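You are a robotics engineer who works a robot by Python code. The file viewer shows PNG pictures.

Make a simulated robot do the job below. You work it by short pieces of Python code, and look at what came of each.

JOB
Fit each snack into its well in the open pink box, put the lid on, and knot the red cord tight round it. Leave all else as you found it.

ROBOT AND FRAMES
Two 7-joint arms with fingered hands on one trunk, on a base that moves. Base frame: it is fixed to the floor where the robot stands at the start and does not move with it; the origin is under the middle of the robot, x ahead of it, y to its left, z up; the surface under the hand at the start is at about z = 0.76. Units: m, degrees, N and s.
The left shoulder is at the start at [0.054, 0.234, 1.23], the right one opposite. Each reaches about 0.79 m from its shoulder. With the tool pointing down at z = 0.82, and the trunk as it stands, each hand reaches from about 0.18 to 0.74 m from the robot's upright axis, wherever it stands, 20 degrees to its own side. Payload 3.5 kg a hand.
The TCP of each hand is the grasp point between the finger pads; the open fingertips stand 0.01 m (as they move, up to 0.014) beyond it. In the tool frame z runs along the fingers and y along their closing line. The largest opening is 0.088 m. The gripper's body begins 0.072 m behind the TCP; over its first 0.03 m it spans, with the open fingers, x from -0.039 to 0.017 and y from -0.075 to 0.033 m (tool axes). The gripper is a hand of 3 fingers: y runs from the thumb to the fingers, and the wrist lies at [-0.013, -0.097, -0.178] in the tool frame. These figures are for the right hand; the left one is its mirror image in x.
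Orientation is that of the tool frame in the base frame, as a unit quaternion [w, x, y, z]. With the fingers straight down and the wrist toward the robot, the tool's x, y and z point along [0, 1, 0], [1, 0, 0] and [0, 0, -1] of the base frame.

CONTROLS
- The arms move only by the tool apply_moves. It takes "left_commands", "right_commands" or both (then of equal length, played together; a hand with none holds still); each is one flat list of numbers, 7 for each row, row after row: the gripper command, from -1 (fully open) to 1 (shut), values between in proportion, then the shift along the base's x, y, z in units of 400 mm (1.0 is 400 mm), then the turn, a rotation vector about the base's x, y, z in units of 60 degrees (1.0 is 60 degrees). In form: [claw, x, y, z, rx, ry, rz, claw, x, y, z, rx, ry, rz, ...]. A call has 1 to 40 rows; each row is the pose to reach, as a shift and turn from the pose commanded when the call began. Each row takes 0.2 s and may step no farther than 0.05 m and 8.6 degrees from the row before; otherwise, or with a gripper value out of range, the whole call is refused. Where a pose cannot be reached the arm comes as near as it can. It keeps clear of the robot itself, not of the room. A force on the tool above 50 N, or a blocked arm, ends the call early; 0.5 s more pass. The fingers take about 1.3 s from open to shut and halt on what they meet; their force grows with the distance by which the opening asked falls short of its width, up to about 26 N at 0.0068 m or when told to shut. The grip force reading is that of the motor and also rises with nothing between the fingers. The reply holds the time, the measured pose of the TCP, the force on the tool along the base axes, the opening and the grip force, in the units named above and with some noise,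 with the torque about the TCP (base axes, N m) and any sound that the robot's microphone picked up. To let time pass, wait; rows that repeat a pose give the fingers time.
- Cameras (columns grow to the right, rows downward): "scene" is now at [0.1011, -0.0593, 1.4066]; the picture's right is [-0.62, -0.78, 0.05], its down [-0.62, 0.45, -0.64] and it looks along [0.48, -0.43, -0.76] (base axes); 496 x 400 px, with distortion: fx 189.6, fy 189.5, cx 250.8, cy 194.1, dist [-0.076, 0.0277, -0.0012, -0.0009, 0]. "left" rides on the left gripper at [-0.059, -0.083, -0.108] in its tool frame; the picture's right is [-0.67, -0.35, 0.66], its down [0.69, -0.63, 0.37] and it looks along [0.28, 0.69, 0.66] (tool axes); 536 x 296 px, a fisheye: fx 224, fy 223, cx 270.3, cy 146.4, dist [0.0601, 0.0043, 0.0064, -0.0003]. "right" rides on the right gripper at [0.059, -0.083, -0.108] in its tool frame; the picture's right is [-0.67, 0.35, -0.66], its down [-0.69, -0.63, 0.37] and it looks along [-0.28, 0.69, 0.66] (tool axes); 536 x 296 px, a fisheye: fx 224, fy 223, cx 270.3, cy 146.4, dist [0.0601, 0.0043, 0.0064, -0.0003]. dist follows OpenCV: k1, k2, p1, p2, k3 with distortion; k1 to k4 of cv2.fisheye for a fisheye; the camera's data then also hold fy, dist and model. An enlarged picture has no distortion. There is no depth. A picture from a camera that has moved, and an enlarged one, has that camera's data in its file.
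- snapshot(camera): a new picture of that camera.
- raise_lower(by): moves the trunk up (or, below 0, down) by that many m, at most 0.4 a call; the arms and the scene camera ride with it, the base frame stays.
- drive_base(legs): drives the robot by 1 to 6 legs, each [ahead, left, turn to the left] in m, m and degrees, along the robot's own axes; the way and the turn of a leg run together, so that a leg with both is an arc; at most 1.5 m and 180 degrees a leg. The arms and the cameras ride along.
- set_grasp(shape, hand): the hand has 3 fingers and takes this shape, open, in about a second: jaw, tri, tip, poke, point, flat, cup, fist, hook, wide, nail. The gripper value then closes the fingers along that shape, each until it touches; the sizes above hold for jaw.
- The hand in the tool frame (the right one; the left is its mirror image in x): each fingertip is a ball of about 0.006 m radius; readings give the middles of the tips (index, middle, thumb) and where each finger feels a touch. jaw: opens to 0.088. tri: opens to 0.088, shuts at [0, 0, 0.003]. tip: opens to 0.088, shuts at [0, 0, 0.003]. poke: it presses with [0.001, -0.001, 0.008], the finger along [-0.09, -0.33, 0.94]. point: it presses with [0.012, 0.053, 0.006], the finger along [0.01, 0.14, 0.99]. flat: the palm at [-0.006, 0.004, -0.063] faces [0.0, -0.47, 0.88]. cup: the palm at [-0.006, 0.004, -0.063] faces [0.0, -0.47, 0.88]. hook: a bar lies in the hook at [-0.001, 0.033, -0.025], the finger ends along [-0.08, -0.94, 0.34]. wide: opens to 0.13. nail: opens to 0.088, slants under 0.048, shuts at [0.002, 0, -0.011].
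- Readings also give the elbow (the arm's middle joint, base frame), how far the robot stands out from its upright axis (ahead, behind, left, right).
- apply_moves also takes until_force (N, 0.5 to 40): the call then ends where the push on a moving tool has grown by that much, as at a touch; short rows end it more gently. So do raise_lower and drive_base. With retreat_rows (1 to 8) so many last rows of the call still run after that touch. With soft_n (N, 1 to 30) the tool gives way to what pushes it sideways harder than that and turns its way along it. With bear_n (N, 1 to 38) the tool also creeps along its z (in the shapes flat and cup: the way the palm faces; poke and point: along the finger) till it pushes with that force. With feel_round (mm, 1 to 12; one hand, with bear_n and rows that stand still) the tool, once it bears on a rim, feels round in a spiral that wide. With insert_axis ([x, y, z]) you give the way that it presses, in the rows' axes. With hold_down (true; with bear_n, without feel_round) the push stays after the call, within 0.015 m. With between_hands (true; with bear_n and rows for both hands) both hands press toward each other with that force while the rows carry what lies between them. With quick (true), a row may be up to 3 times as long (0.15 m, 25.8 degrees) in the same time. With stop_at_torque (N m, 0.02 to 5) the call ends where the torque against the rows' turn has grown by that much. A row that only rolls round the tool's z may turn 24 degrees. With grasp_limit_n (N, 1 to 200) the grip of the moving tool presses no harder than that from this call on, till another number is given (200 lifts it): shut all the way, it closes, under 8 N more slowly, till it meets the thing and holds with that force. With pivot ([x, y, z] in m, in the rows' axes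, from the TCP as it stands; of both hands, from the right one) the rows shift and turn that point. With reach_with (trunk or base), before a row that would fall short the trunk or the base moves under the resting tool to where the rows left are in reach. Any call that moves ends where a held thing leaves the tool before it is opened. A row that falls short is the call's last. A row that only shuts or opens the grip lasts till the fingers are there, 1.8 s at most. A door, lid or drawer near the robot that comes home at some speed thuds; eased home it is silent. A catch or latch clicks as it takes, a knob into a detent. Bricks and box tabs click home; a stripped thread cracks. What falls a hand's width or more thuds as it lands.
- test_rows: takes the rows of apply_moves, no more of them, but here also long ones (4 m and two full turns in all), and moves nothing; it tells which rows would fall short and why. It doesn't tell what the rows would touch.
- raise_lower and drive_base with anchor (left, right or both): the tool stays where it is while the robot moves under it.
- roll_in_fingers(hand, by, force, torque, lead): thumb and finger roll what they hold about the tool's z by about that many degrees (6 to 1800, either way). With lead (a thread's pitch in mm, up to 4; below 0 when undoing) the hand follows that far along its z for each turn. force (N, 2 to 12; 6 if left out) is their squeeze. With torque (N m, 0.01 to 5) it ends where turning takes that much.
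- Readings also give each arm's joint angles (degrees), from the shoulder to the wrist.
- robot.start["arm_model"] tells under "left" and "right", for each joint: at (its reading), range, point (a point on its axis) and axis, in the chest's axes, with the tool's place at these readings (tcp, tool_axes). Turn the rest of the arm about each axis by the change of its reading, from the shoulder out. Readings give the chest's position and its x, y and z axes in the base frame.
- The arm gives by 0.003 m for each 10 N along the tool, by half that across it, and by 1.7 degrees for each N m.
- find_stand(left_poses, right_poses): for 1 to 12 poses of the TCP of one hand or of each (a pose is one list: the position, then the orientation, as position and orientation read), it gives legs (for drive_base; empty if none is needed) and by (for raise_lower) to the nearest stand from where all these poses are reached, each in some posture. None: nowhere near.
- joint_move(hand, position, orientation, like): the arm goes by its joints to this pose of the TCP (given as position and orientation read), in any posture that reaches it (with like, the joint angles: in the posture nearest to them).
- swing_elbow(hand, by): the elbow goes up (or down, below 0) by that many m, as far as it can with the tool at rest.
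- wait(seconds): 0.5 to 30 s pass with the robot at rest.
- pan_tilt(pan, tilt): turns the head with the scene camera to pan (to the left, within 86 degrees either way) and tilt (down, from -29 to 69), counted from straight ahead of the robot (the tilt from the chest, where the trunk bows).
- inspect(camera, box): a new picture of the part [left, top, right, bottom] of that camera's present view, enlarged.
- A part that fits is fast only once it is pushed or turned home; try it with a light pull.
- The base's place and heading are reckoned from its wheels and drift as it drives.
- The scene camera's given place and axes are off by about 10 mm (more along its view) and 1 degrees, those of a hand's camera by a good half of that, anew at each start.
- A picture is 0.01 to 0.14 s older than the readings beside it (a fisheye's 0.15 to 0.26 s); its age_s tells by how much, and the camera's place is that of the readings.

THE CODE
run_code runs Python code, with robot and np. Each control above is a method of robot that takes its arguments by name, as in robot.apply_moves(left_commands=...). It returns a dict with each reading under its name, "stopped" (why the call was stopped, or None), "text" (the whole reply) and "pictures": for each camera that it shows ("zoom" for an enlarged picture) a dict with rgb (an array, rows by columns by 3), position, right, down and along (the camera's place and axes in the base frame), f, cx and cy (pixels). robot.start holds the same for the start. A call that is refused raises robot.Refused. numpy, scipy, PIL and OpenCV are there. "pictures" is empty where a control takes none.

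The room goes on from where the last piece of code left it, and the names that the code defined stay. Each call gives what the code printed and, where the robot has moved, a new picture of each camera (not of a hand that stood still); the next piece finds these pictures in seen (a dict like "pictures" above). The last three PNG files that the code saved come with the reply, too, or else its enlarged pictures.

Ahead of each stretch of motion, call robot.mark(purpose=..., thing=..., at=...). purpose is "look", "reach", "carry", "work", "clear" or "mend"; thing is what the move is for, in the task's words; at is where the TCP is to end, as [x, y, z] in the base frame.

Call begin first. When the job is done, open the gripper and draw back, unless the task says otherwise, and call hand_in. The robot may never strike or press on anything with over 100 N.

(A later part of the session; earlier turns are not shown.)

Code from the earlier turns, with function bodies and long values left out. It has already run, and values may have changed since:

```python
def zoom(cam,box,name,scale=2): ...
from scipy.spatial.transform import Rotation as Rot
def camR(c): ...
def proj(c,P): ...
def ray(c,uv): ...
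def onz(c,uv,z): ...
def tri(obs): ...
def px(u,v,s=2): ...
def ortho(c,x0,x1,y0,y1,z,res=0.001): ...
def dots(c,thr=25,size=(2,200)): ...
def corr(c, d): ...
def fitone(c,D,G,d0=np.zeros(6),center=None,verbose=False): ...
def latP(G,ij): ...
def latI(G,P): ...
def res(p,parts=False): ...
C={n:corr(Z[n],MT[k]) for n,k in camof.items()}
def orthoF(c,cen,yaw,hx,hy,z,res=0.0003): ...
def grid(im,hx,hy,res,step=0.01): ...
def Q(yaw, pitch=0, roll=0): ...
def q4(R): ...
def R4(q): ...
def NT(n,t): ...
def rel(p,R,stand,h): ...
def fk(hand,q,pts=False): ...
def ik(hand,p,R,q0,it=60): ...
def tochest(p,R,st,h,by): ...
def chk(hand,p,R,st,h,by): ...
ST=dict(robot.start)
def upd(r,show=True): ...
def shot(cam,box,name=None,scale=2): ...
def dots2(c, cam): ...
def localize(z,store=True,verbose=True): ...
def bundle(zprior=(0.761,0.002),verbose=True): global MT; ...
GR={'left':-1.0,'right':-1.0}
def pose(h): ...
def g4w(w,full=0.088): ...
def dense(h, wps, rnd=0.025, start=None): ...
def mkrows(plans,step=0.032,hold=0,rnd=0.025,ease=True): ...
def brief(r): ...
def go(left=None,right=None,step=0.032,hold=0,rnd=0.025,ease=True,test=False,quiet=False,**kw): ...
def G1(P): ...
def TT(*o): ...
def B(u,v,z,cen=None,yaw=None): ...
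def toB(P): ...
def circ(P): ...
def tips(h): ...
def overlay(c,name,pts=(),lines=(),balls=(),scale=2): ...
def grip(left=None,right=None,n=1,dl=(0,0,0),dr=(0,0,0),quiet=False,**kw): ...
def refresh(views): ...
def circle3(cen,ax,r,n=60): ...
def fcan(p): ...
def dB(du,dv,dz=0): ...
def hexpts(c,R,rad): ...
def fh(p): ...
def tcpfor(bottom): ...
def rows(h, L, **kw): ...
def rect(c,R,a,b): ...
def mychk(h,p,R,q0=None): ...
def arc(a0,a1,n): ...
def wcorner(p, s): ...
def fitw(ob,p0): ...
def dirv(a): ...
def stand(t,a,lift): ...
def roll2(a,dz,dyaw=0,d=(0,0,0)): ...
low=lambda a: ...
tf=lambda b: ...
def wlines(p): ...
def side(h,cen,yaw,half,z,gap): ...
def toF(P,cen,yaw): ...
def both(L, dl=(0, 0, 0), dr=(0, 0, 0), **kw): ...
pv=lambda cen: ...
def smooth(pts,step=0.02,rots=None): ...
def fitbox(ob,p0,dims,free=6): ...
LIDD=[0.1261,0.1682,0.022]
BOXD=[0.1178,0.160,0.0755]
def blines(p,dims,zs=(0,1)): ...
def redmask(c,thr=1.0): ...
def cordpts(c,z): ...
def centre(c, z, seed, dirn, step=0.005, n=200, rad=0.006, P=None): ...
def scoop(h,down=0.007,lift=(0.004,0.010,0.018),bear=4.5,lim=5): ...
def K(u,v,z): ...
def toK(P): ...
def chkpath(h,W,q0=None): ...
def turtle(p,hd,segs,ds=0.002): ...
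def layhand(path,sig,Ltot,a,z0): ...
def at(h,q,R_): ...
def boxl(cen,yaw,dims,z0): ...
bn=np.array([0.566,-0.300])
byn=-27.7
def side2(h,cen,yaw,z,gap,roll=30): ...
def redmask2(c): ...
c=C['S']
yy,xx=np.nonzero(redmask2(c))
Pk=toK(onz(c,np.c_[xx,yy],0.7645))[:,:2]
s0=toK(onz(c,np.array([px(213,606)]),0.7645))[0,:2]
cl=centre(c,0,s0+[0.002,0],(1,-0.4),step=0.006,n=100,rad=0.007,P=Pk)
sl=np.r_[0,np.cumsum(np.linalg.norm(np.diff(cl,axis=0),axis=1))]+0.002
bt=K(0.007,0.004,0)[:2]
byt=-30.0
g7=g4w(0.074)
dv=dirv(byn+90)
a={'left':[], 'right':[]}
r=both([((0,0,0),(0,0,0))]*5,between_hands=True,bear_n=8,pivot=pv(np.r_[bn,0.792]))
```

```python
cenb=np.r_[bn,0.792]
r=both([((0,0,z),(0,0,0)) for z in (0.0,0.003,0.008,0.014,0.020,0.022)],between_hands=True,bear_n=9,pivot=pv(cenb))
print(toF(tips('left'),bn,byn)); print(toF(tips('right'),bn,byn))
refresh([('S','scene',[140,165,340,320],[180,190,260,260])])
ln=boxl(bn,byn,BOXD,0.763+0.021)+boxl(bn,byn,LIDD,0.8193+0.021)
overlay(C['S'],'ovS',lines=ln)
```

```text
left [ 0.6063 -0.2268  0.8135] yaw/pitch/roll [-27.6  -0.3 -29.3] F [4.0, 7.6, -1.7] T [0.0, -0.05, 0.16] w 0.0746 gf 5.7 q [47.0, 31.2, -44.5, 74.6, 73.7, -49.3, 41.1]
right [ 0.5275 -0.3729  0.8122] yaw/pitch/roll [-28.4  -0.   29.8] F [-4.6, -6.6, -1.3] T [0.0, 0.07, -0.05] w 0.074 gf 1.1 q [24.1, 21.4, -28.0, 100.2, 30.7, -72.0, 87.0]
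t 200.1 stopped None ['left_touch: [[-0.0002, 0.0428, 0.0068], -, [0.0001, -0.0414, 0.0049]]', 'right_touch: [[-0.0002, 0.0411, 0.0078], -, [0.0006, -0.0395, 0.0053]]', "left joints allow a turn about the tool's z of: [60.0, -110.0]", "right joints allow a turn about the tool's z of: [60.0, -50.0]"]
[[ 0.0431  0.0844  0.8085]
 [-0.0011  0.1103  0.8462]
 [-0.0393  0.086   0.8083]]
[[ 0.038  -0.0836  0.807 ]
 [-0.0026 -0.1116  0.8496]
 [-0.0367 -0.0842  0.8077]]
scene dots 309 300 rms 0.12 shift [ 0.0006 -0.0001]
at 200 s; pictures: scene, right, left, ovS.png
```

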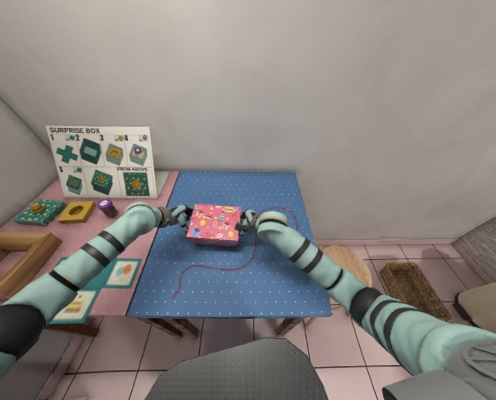

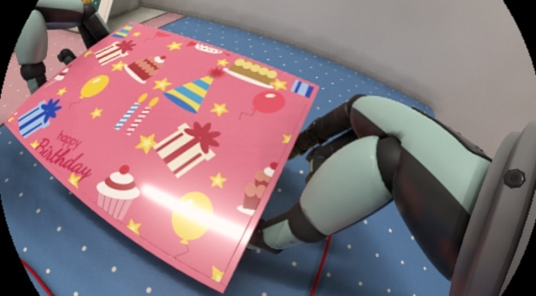

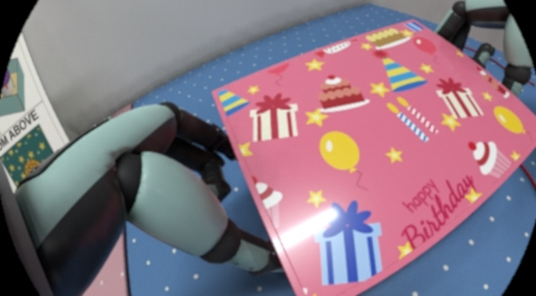

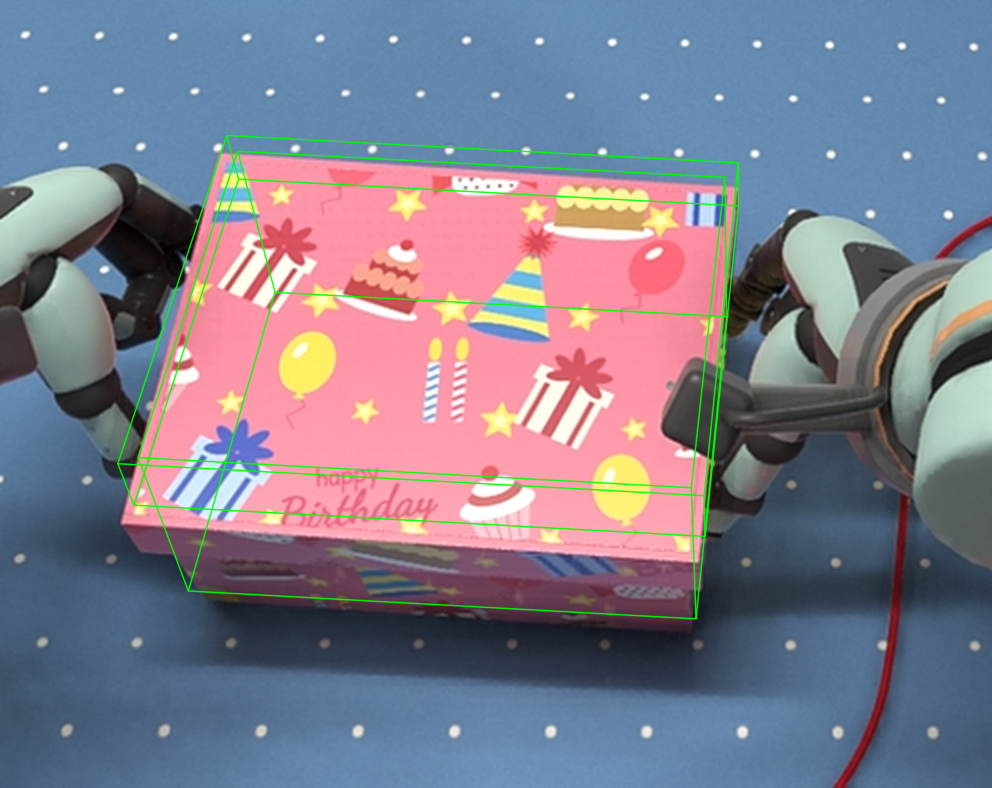

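```python
refresh([('R','right',[30,0,330,296],[0,0,330,296]),('L','left',[150,0,480,296],[200,0,536,296])])
overlay(C['R'],'ovR'); overlay(C['L'],'ovL')
ob=[('S',(1,1,1),222,152),('S',(1,-1,1),737,187),('S',(-1,1,1),123,522),('S',(-1,-1,1),703,563)]
LD=[LIDD[0],LIDD[1],0.0783]
p=fitbox(ob,np.r_[bn,0.78,0,0,np.radians(byn)],LD)
for s in ((1,1),(1,-1),(-1,1),(-1,-1)): print(s,np.round(p[:3]+Rot.from_rotvec(p[3:]).apply([s[0]*BOXD[0]/2,s[1]*BOXD[1]/2,0]),4))
overlay(C['S'],'ovS',lines=blines(p,LD,(1,))+blines(p,[BOXD[0],BOXD[1],0.0755],(0,)))
```

```text
right dots 47 47 rms 0.25 shift [0.002  0.0011]
left dots 81 79 rms 0.16 shift [-0.0003  0.0013]
res mm 0.26 0.5 origin [ 0.5701 -0.3014  0.7757] ypr [-28.2197  -9.8994   0.9598]
(1, 1) [ 0.6588 -0.2582  0.7871]
(1, -1) [ 0.5836 -0.3994  0.7845]
(-1, 1) [ 0.5566 -0.2033  0.7668]
(-1, -1) [ 0.4813 -0.3445  0.7642]
at 200 s; pictures: ovR.png, ovL.png, ovS.png
```

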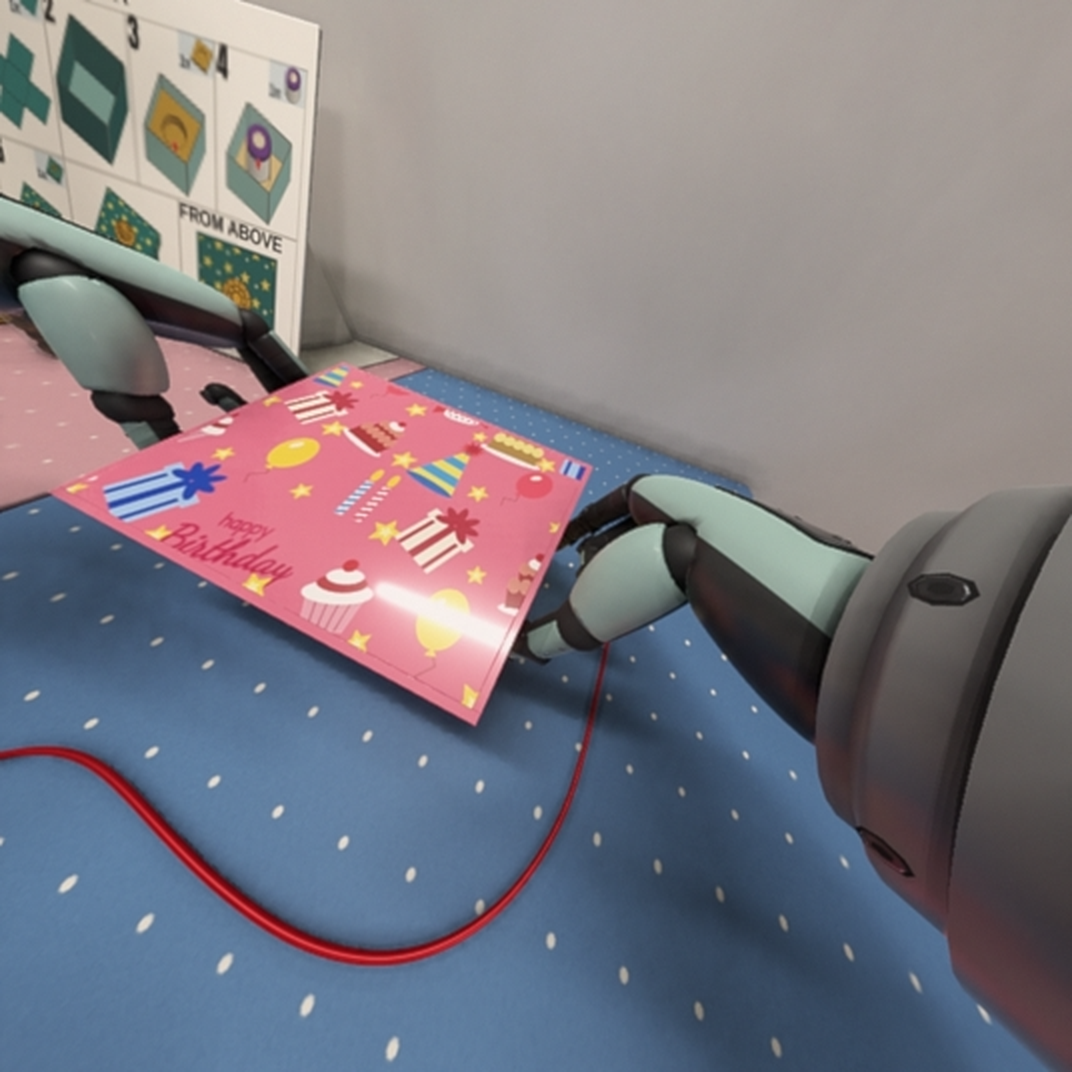

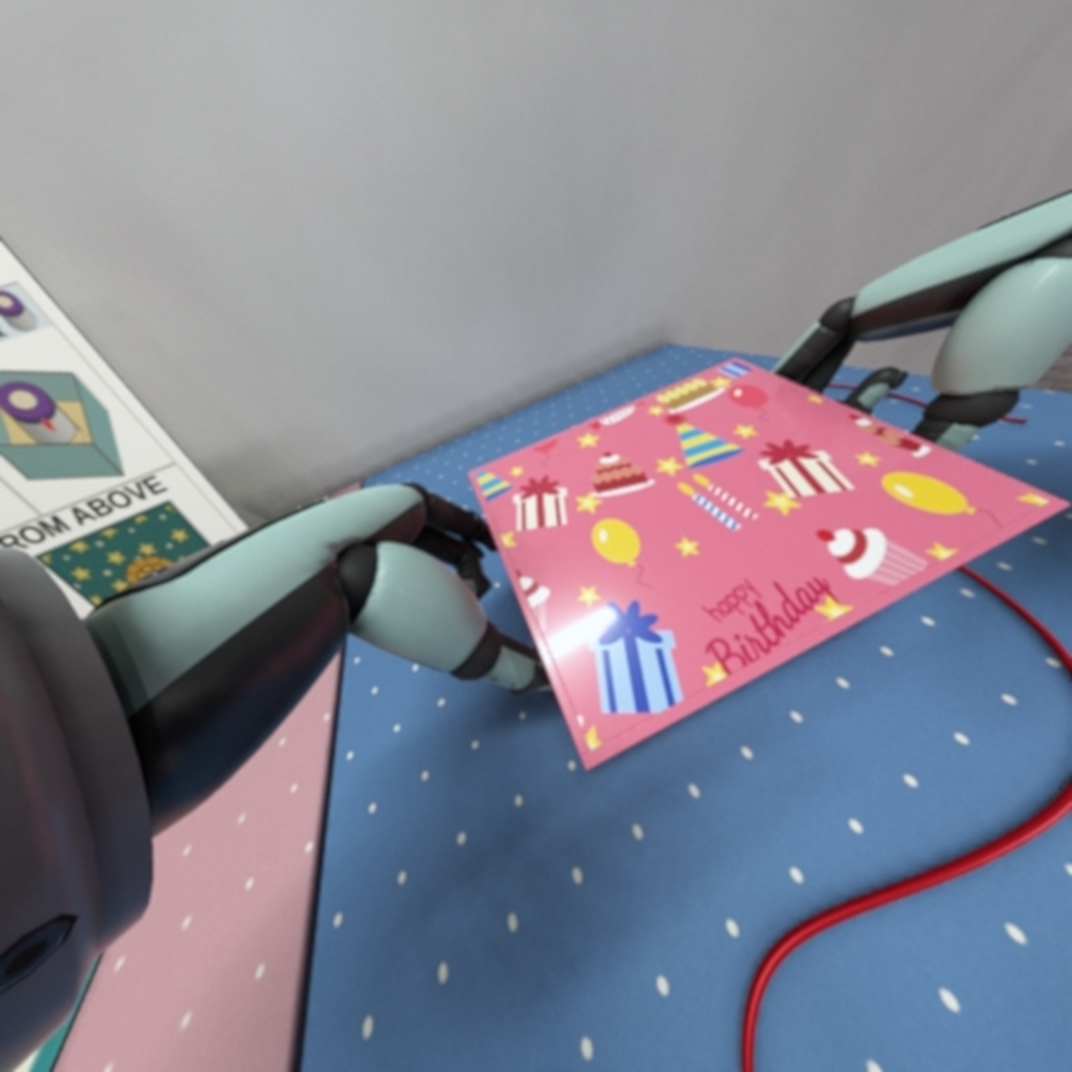

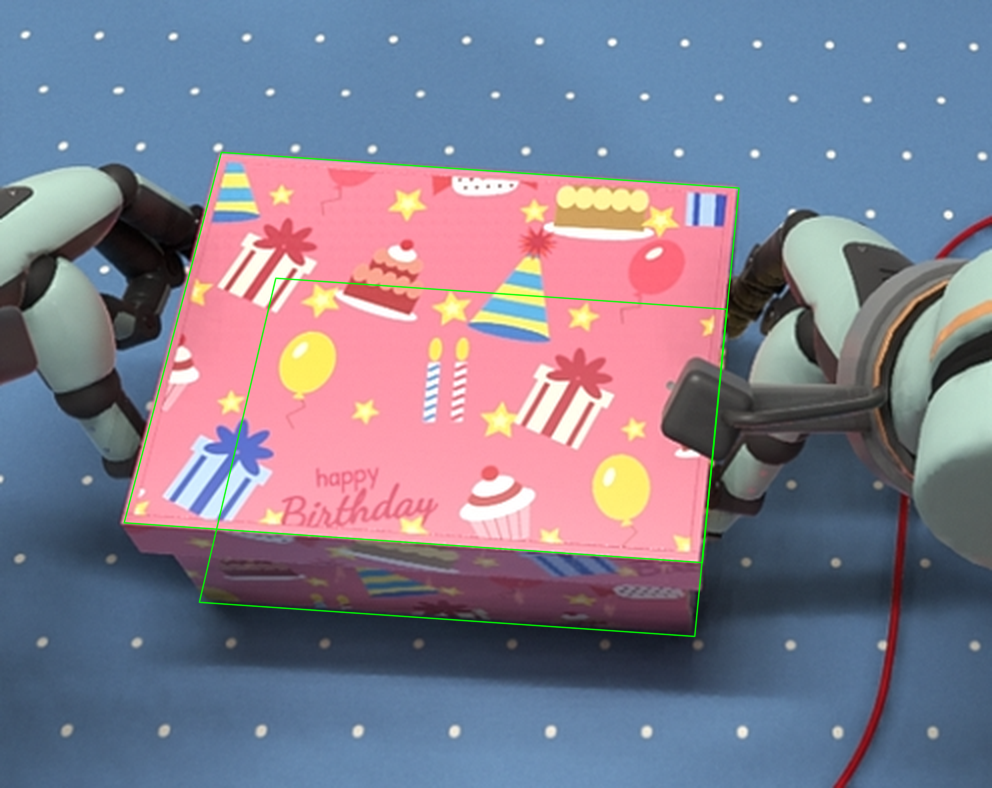

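```python
robot.mark(purpose='mend',thing='pink box',at=[float(x) for x in pose('right')[0]-[0,0,0.022]])
r=both([((0,0,-z),(0,0,0)) for z in (0.004,0.010,0.016,0.020,0.0225)],between_hands=True,bear_n=7,pivot=pv(cenb+[0,0,0.021]))
print(toF(tips('left'),bn,byn)); print(toF(tips('right'),bn,byn))
r=both([((0,0,0),(0,0,0))]*5,between_hands=True,bear_n=20,pivot=pv(cenb))
print(toF(tips('left'),bn,byn)); print(toF(tips('right'),bn,byn)); print(ST['left_fingertips'],ST['right_fingertips'])
refresh([('S','scene',[140,165,340,320],[180,190,260,260])])
ln=boxl(bn,byn,BOXD,0.763)+boxl(bn,byn,LIDD,0.8193)
overlay(C['S'],'ovS',lines=ln)
z=shot('right',[190,150,330,290],'zR'); z=shot('left',[206,150,346,290],'zL')
```

```text
left [ 0.607  -0.2268  0.7932] yaw/pitch/roll [-27.7  -0.3 -29.5] F [3.5, 6.3, 0.7] T [0.03, -0.02, 0.09] w 0.0726 gf 5.2 q [46.2, 29.3, -44.8, 70.3, 74.3, -46.4, 36.4]
right [ 0.5272 -0.371   0.792 ] yaw/pitch/roll [-28.    0.1  29.8] F [-2.2, -6.2, 1.9] T [-0.03, -0.01, -0.11] w 0.074 gf 0.9 q [23.4, 21.1, -28.9, 96.9, 28.2, -66.9, 85.5]
t 201.6 stopped None ['left_touch: [[-0.001, 0.0437, 0.007], -, [-0.0004, -0.0428, 0.0075]]', 'right_touch: [[-0.0001, 0.0448, 0.0068], -, [0.0007, -0.0428, 0.0073]]', "left joints allow a turn about the tool's z of: [50.0, -100.0]", "right joints allow a turn about the tool's z of: [60.0, -330.0]"]
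[[ 0.0434  0.0843  0.7895]
 [-0.0005  0.1109  0.8265]
 [-0.0391  0.0845  0.7895]]
[[ 0.0408 -0.0813  0.7887]
 [-0.0045 -0.1077  0.8248]
 [-0.0416 -0.0817  0.7879]]
left [ 0.6052 -0.2287  0.7932] yaw/pitch/roll [-26.9  -0.3 -29. ] F [8.4, 15.7, 1.8] T [0.1, 0.0, 0.33] w 0.0761 gf 6.3 q [46.2, 29.1, -44.9, 70.9, 72.3, -46.6, 38.6]
right [ 0.5287 -0.3703  0.7922] yaw/pitch/roll [-28.7   0.1  29.5] F [-9.6, -15.3, 3.1] T [-0.09, 0.06, -0.39] w 0.0767 gf 7.4 q [23.7, 20.1, -28.9, 96.4, 27.4, -67.9, 86.2]
t 203.1 stopped None ['left_mean force: [6.18, 13.28, 1.26]', 'left_touch: [[0.0005, 0.0425, 0.0084], -, [0.0017, -0.0426, 0.0073]]', 'right_mean force: [-7.94, -12.91, 2.65]', 'right_touch: [[-0.001, 0.0448, 0.0076], -, [-0.002, -0.0438, 0.0063]]', "left joints allow a turn about the tool's z of: [50.0, -100.0]", "right joints allow a turn about the tool's z of: [60.0, -330.0]"]
[[ 0.0409  0.0828  0.7878]
 [-0.002   0.1095  0.8292]
 [-0.0374  0.0841  0.788 ]]
[[ 0.0413 -0.083   0.7874]
 [-0.0042 -0.1068  0.8266]
 [-0.0418 -0.0825  0.7871]]
[[0.0033, 0.0394, 0.0041], [0.0072, -0.0034, -0.0452], [0.0055, -0.0389, 0.0031]] [[-0.0047, 0.0417, 0.0029], [-0.0068, -0.0033, -0.0434], [-0.0057, -0.0414, 0.0026]]
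scene dots 314 303 rms 0.12 shift [ 0.0005 -0.0001]
at 203 s; pictures: scene, right, left, ovS.png, zR.png, zL.png
```

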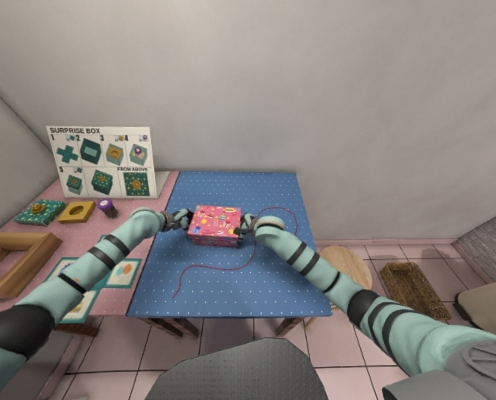

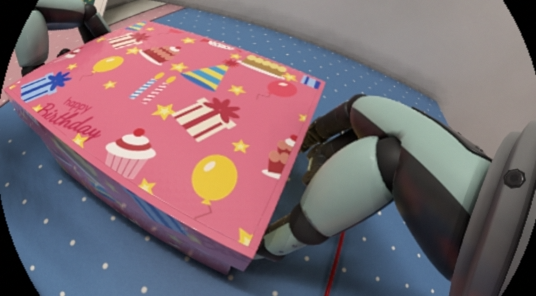

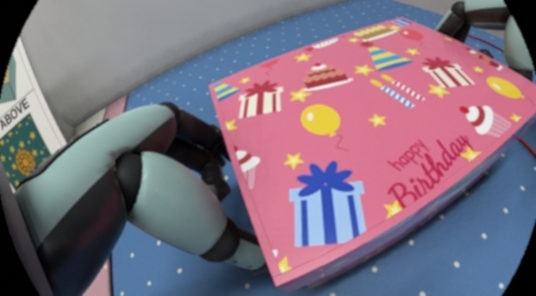

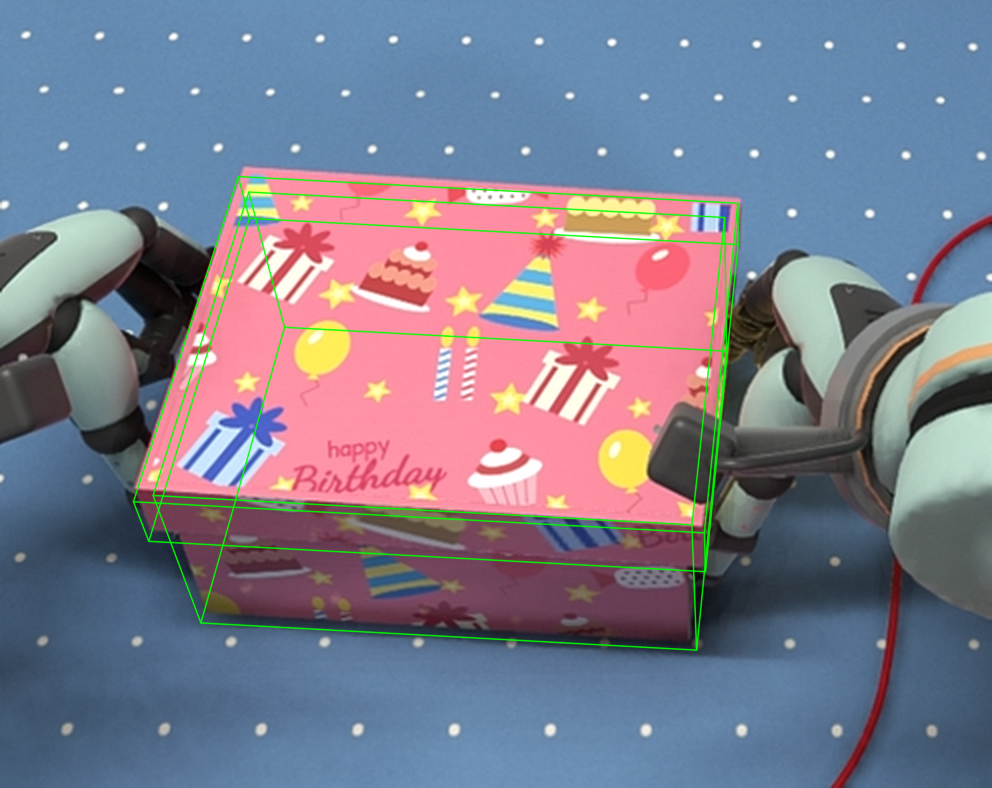

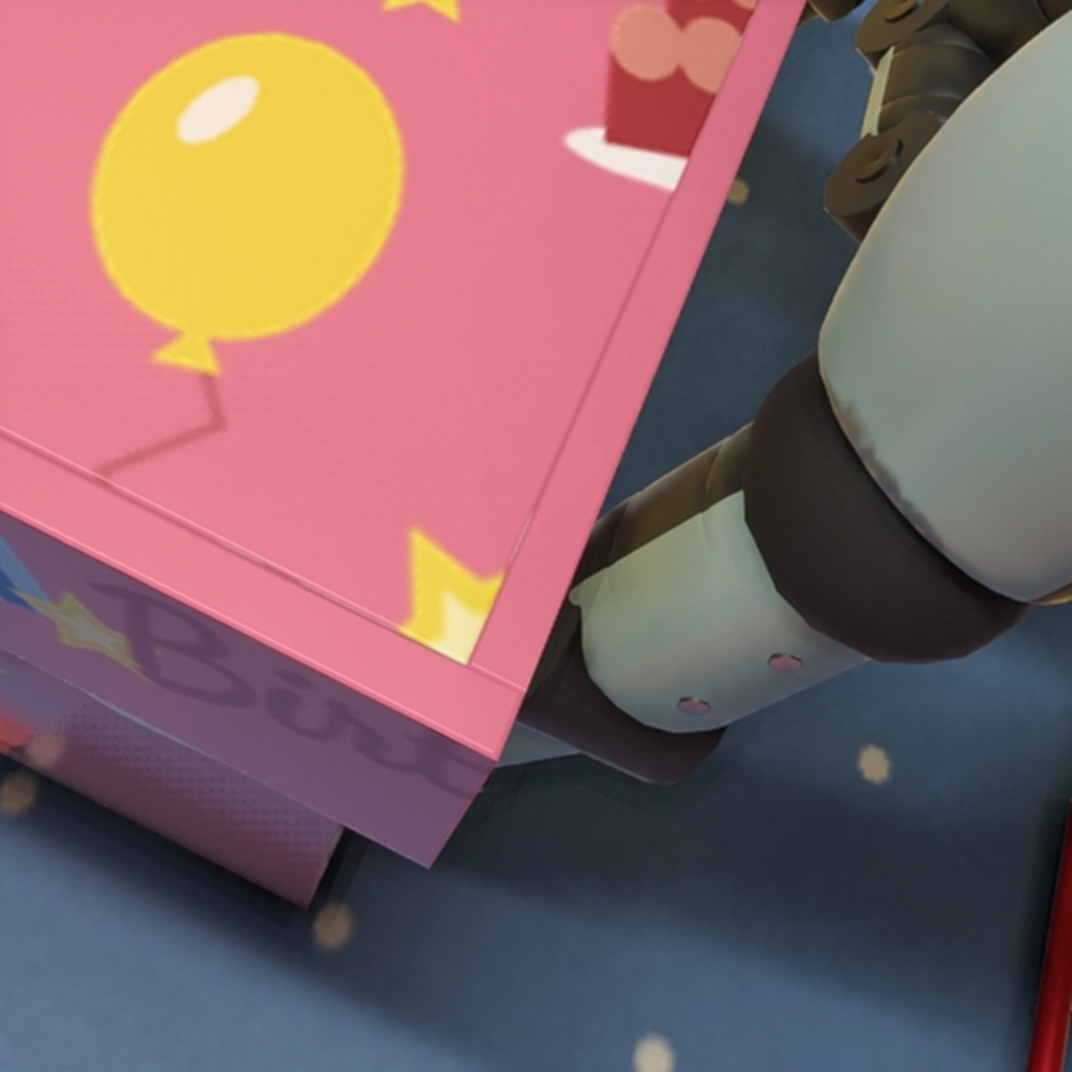

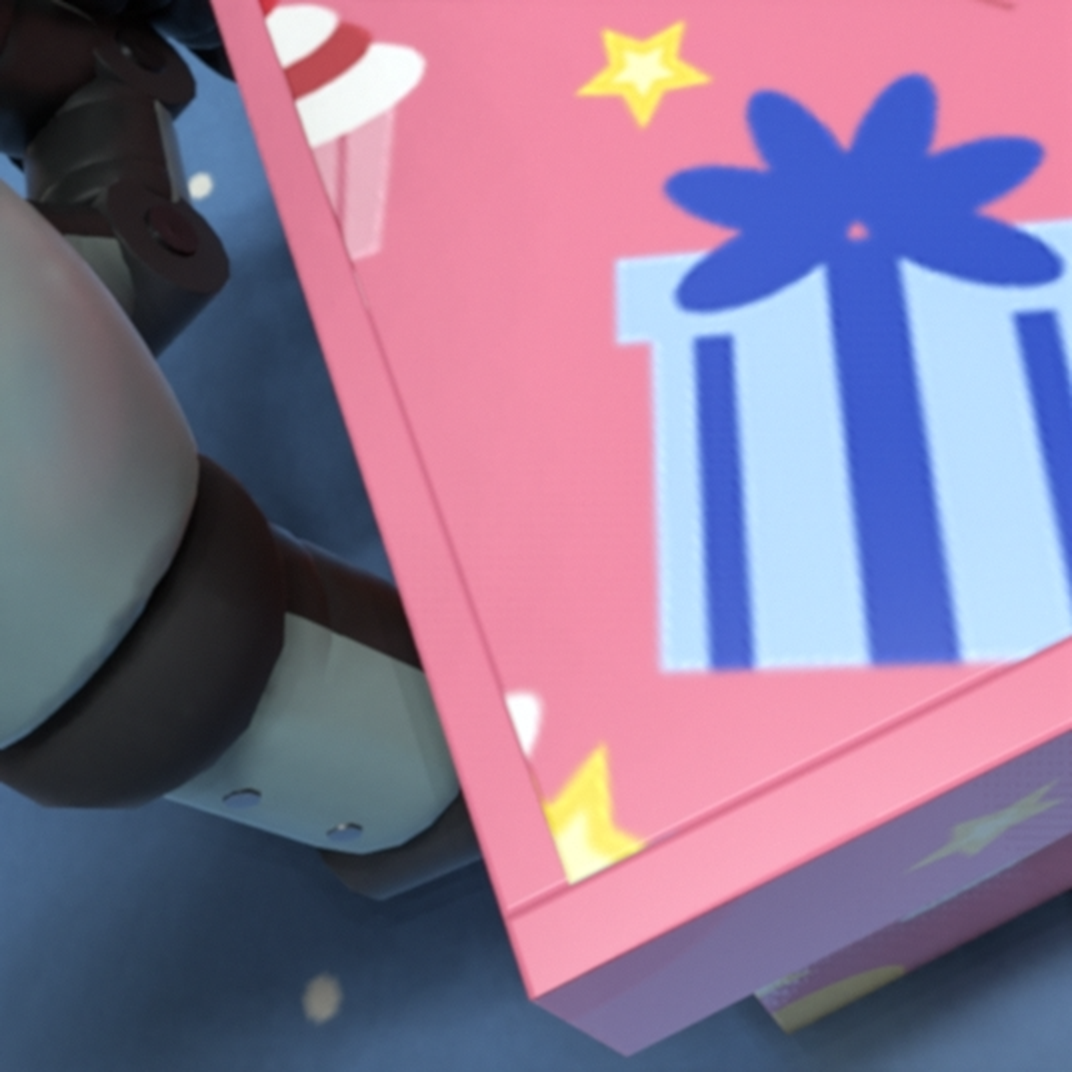

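```python
def both2(Lr,**kw):
    # rows of (shift, rotvec common, extra yaw: left +, right -)
    a={'left':[],'right':[]}
    for d,w,e in Lr:
        for h,sg in (('left',1),('right',-1)):
            rv=(Rot.from_rotvec(np.radians(w))*Rot.from_euler('z',sg*e,degrees=True)).as_rotvec(degrees=True)
            a[h]+=[GR[h]]+[float(x)/0.4 for x in d]+[float(x)/60 for x in rv]
    r=upd(robot.apply_moves(left_commands=a['left'],right_commands=a['right'],**kw),False); brief(r); return r
robot.mark(purpose='carry',thing='pink box',at=[float(x) for x in side2('right',bt,byt,0.794,0)[0]])
r=both2([((0,0,z),(0,0,0),e) for z,e in ((0,1.2),(0,2.5),(0.001,3.3),(0.004,3.3),(0.009,3.3),(0.015,3.3),(0.020,3.3),(0.022,3.3))],between_hands=True,bear_n=20,pivot=pv(cenb))
print(toF(tips('left'),bn,byn)); print(toF(tips('right'),bn,byn))
refresh([('S','scene',[140,165,340,320],[180,190,260,260])])
ln=boxl(bn,byn,BOXD,0.763+0.018)+boxl(bn,byn,LIDD,0.8193+0.018)
overlay(C['S'],'ovS',lines=ln)
```

```text
left [ 0.6011 -0.2293  0.8124] yaw/pitch/roll [-23.8  -0.2 -28.9] F [7.9, 16.6, -0.6] T [0.12, -0.08, 0.11] w 0.0719 gf 0.3 q [44.9, 30.8, -43.7, 78.3, 65.4, -50.3, 50.1]
right [ 0.5278 -0.3658  0.8119] yaw/pitch/roll [-31.8   0.1  29.2] F [-8.2, -17.5, -2.4] T [-0.12, 0.08, -0.24] w 0.072 gf 1.8 q [23.0, 17.5, -26.9, 100.6, 26.1, -75.5, 89.9]
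t 205.2 stopped None ['left_touch: [[0.0012, 0.0421, 0.0073], -, [0.0083, -0.0413, 0.0066]]', 'right_touch: [[-0.0012, 0.044, 0.0078], -, [-0.0073, -0.0387, 0.0078]]', "left joints allow a turn about the tool's z of: [70.0, -110.0]", "right joints allow a turn about the tool's z of: [50.0, -340.0]"]
[[ 0.0374  0.0827  0.808 ]
 [-0.0069  0.1047  0.8457]
 [-0.0407  0.0861  0.805 ]]
[[ 0.0378 -0.0806  0.8074]
 [-0.0081 -0.1052  0.85  ]
 [-0.0393 -0.0815  0.8051]]
scene dots 312 298 rms 0.13 shift [ 0.0006 -0.0001]
at 205 s; pictures: scene, right, left, ovS.png
```

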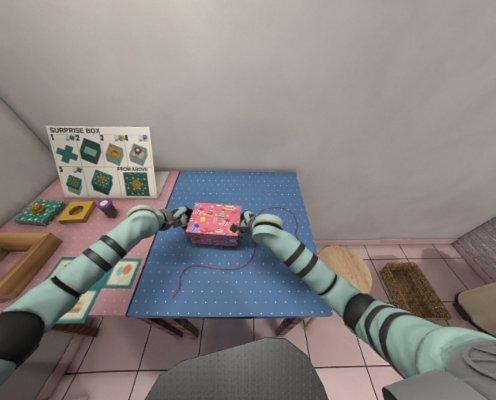

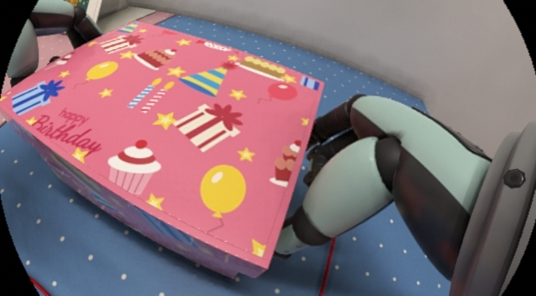

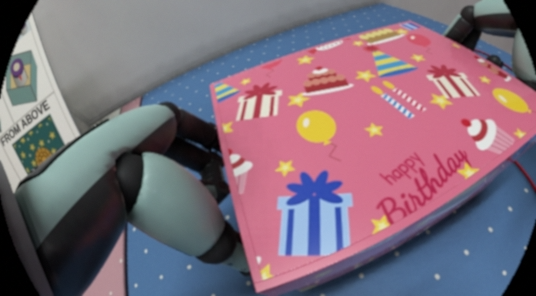

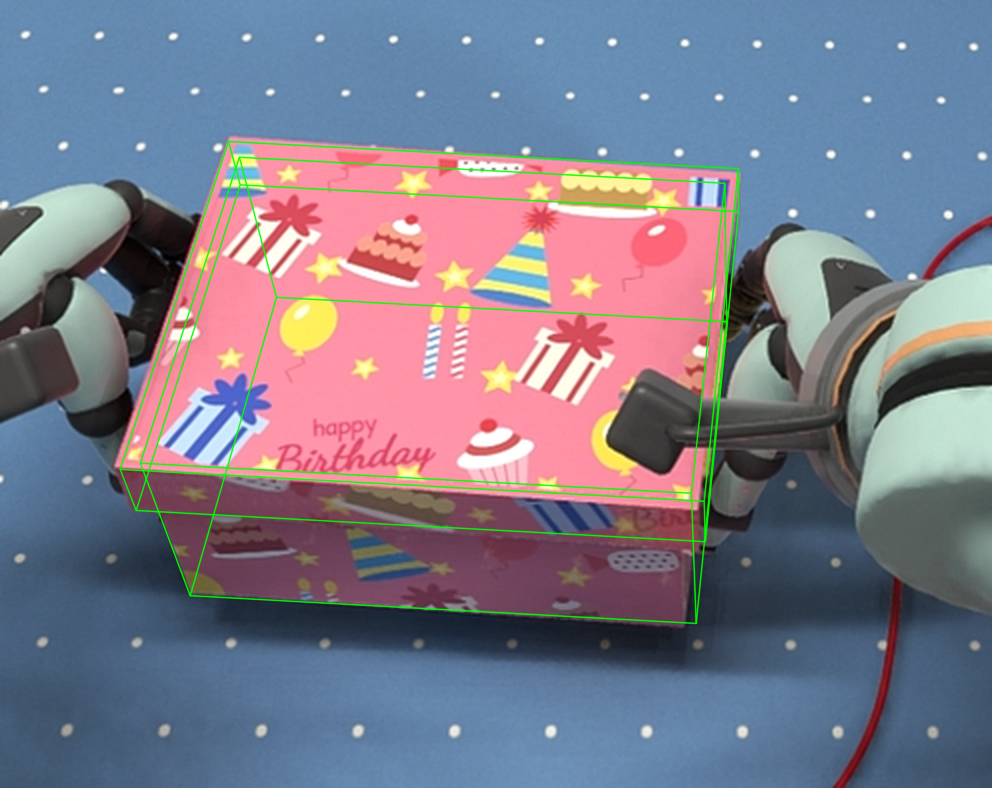

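```python
bcur=bn+dirv(byn+90)[:2]*0.001
d=np.r_[bt-bcur,0]; print(d)
pts=smooth([d*0.15+[0,0,0.003],d*0.85+[0,0,0.003],d+[0,0,-0.003],d+[0,0,-0.010]],step=0.018,rots=[(0,0,-0.3),(0,0,-1.5),(0,0,-1.8),(0,0,-1.8)])
r=both(pts,between_hands=True,bear_n=20,pivot=pv(np.r_[bcur,0.81]))
refresh([('S','scene',[140,165,340,320],[205,190,305,290])])
ln=boxl(bt,byt,BOXD,0.763+0.008)+boxl(bt,byt,LIDD,0.8193+0.008)
overlay(C['S'],'ovS',lines=ln)
```

```text
[-0.0714 -0.1186  0.    ]
left [ 0.533 -0.347  0.803] yaw/pitch/roll [-26.2  -0.1 -29.4] F [2.7, 5.5, 0.2] T [0.0, -0.11, -0.08] w 0.0744 gf 0.7 q [46.1, 15.3, -47.7, 76.4, 49.2, -53.9, 63.7]
right [ 0.4509 -0.4863  0.8039] yaw/pitch/roll [-32.8   0.2  30. ] F [-3.6, -6.6, 1.1] T [-0.07, -0.01, 0.03] w 0.0731 gf 0.8 q [7.8, 34.4, -17.1, 111.3, 37.2, -64.6, 80.3]
t 207.9 stopped None ['left_touch: [[-0.0022, 0.0432, 0.0059], -, [0.0043, -0.0473, 0.0061]]', 'right_touch: [[0.0023, 0.0447, 0.0071], -, [-0.003, -0.0452, 0.0062]]', "left joints allow a turn about the tool's z of: [20.0, -100.0]", "right joints allow a turn about the tool's z of: [80.0, -40.0]"]
scene dots 310 299 rms 0.12 shift [ 0.0006 -0.    ]
at 208 s; pictures: scene, right, left, ovS.png
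```

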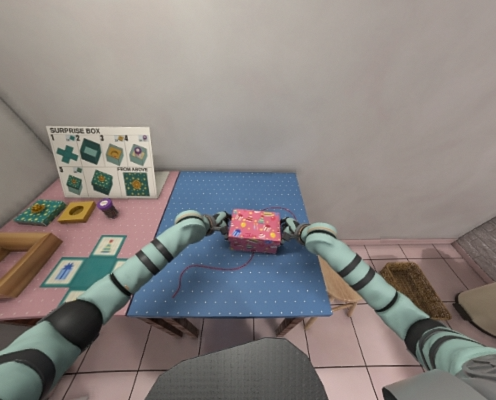

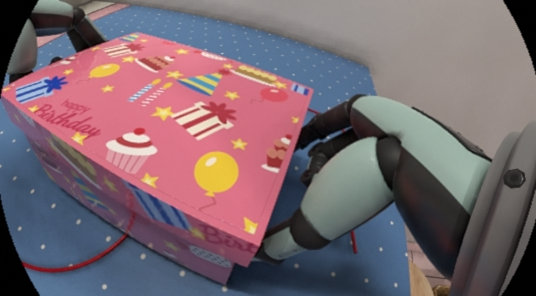

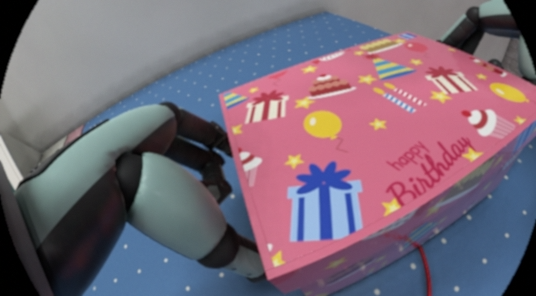

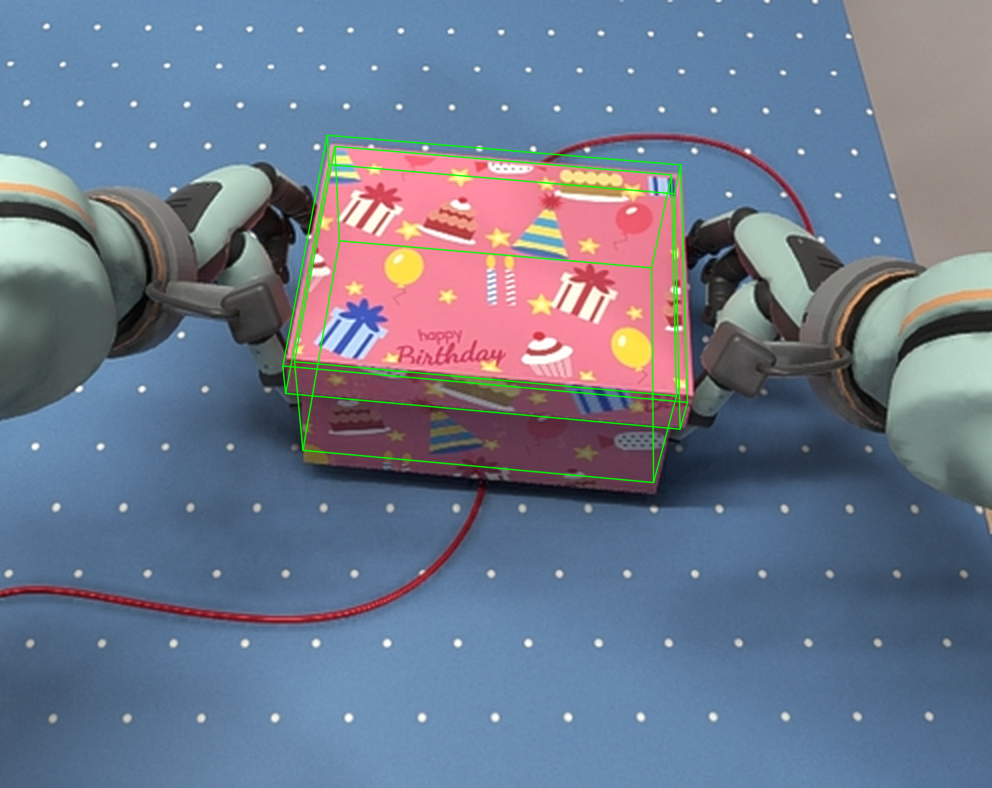

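```python
refresh([('S','scene',[140,165,340,320],[225,200,285,260]),('R','right',[30,0,330,296],[80,170,260,296])])
overlay(C['S'],'ovS'); overlay(C['R'],'ovR')
```

```text
scene dots 306 298 rms 0.12 shift [ 0.0006 -0.    ]
right dots 44 44 rms 0.23 shift [0.0016 0.0015]
at 208 s; pictures: ovS.png, ovR.png
```

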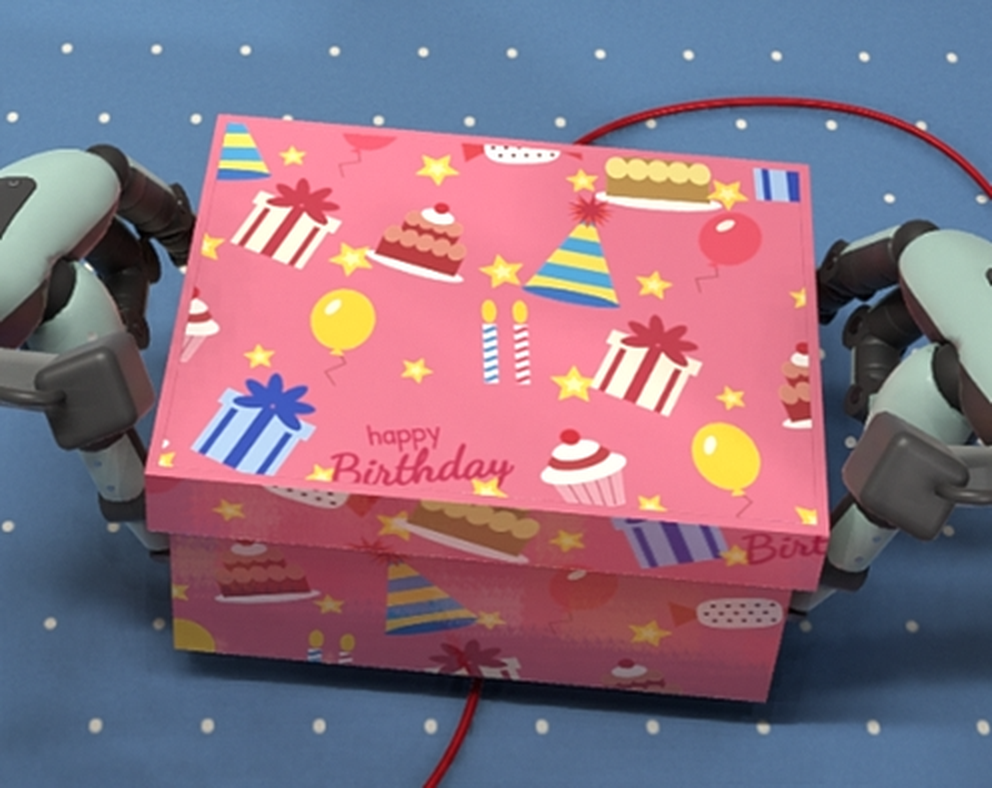

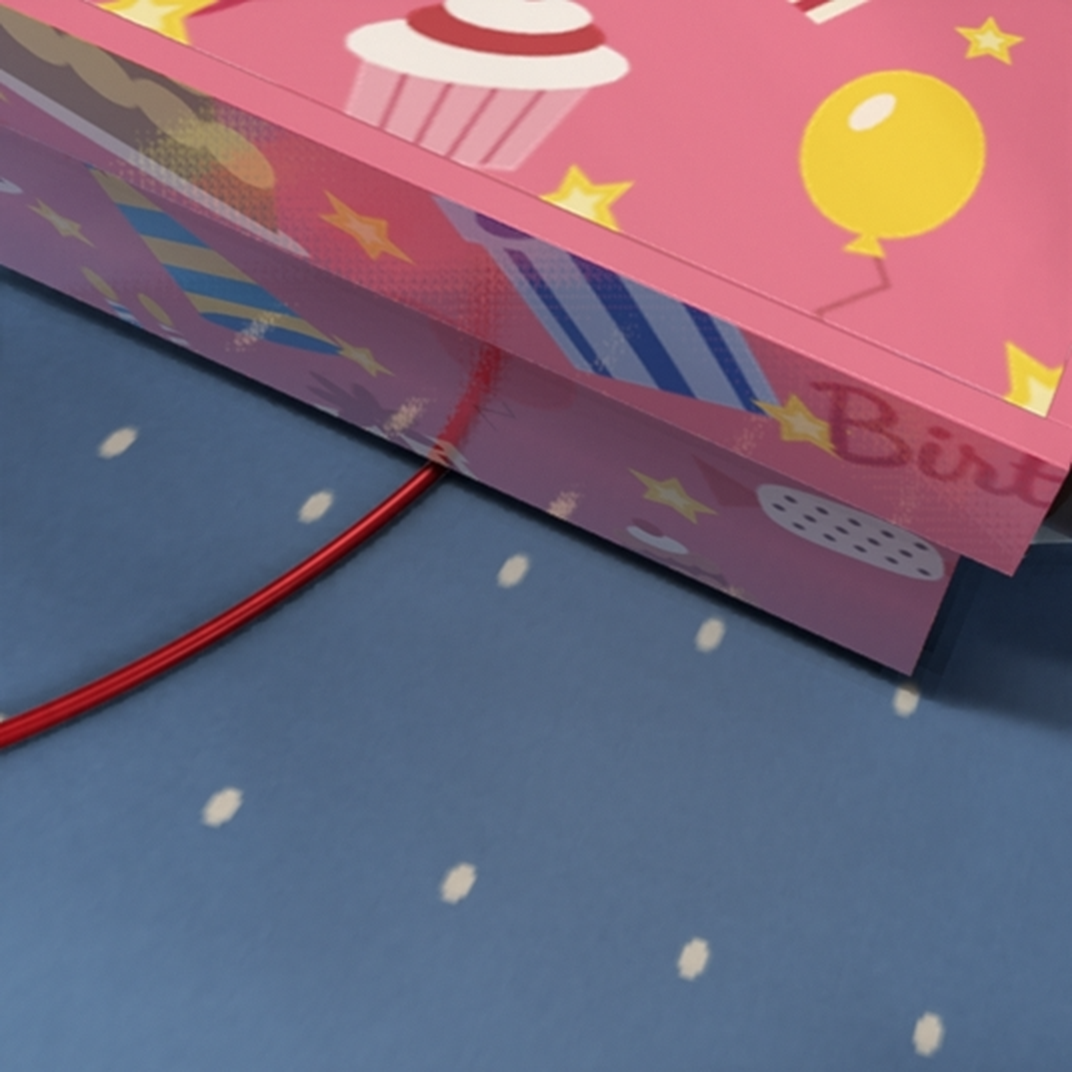

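```python
ob=[('S',(1,1,1),218,114),('S',(1,-1,1),807,165),('S',(-1,1,1),145,473),('S',(-1,-1,1),831,535)]
p=fitbox(ob,np.r_[bt,0.77,0,0,np.radians(byt)],LD)
for s in ((1,1),(1,-1),(-1,1),(-1,-1)): print(s,np.round(p[:3]+Rot.from_rotvec(p[3:]).apply([s[0]*BOXD[0]/2,s[1]*BOXD[1]/2,0]),4))
print('NR bottom',TT(('S',767,702),('R',910,676)),'NR top',TT(('S',831,535),('R',1069,466)))
print(toK(p[:3]))
```

```text
res mm 0.1 0.18 origin [ 0.4884 -0.4147  0.7702] ypr [-29.4974   5.7026   0.7521]
(1, 1) [ 0.5789 -0.374   0.7654]
(1, -1) [ 0.5    -0.5132  0.7633]
(-1, 1) [ 0.4769 -0.3163  0.7771]
(-1, -1) [ 0.3979 -0.4555  0.775 ]
NR bottom (array([ 0.3973, -0.4543,  0.775 ]), [0.0002, 0.0002]) NR top (array([ 0.4   , -0.4627,  0.8506]), [0.0005, 0.0005])
[[-0.0003  0.0035  0.7702]]
at 208 s; pictures: none, as the robot has not moved
```

```python
r=both([((0,0,-z),(0,0,0)) for z in (0.003,0.006,0.009,0.0115)],between_hands=True,bear_n=7,pivot=pv(np.r_[p[:2],0.80]))
refresh([('S','scene',[140,165,340,320],[225,200,285,260]),('R','right',[30,0,330,296],[80,170,260,296])])
overlay(C['S'],'ovS'); overlay(C['R'],'ovR')
```

```text
left [ 0.5343 -0.3462  0.7939] yaw/pitch/roll [-26.3  -0.4 -29.5] F [1.8, 7.3, 2.1] T [0.05, 0.02, -0.14] w 0.0752 gf 4.2 q [45.8, 14.8, -48.1, 74.3, 48.9, -51.8, 62.1]
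right [ 0.4498 -0.4874  0.7926] yaw/pitch/roll [-32.8   0.1  29.9] F [-4.2, -8.3, 3.1] T [-0.03, 0.05, 0.11] w 0.0739 gf 0.6 q [7.5, 34.0, -17.6, 109.6, 36.1, -62.5, 79.3]
t 209.2 stopped None ['left_touch: [[-0.0032, 0.0395, 0.0058], -, [0.0038, -0.0452, 0.007]]', 'right_touch: [[0.0015, 0.0454, 0.0067], -, [-0.0033, -0.0473, 0.0064]]', "left joints allow a turn about the tool's z of: [20.0, -90.0]", "right joints allow a turn about the tool's z of: [90.0, -40.0]"]
scene dots 316 303 rms 0.13 shift [ 0.0006 -0.    ]
right dots 35 35 rms 0.25 shift [0.0025 0.0011]
at 209 s; pictures: scene, right, left, ovS.png, ovR.png
```

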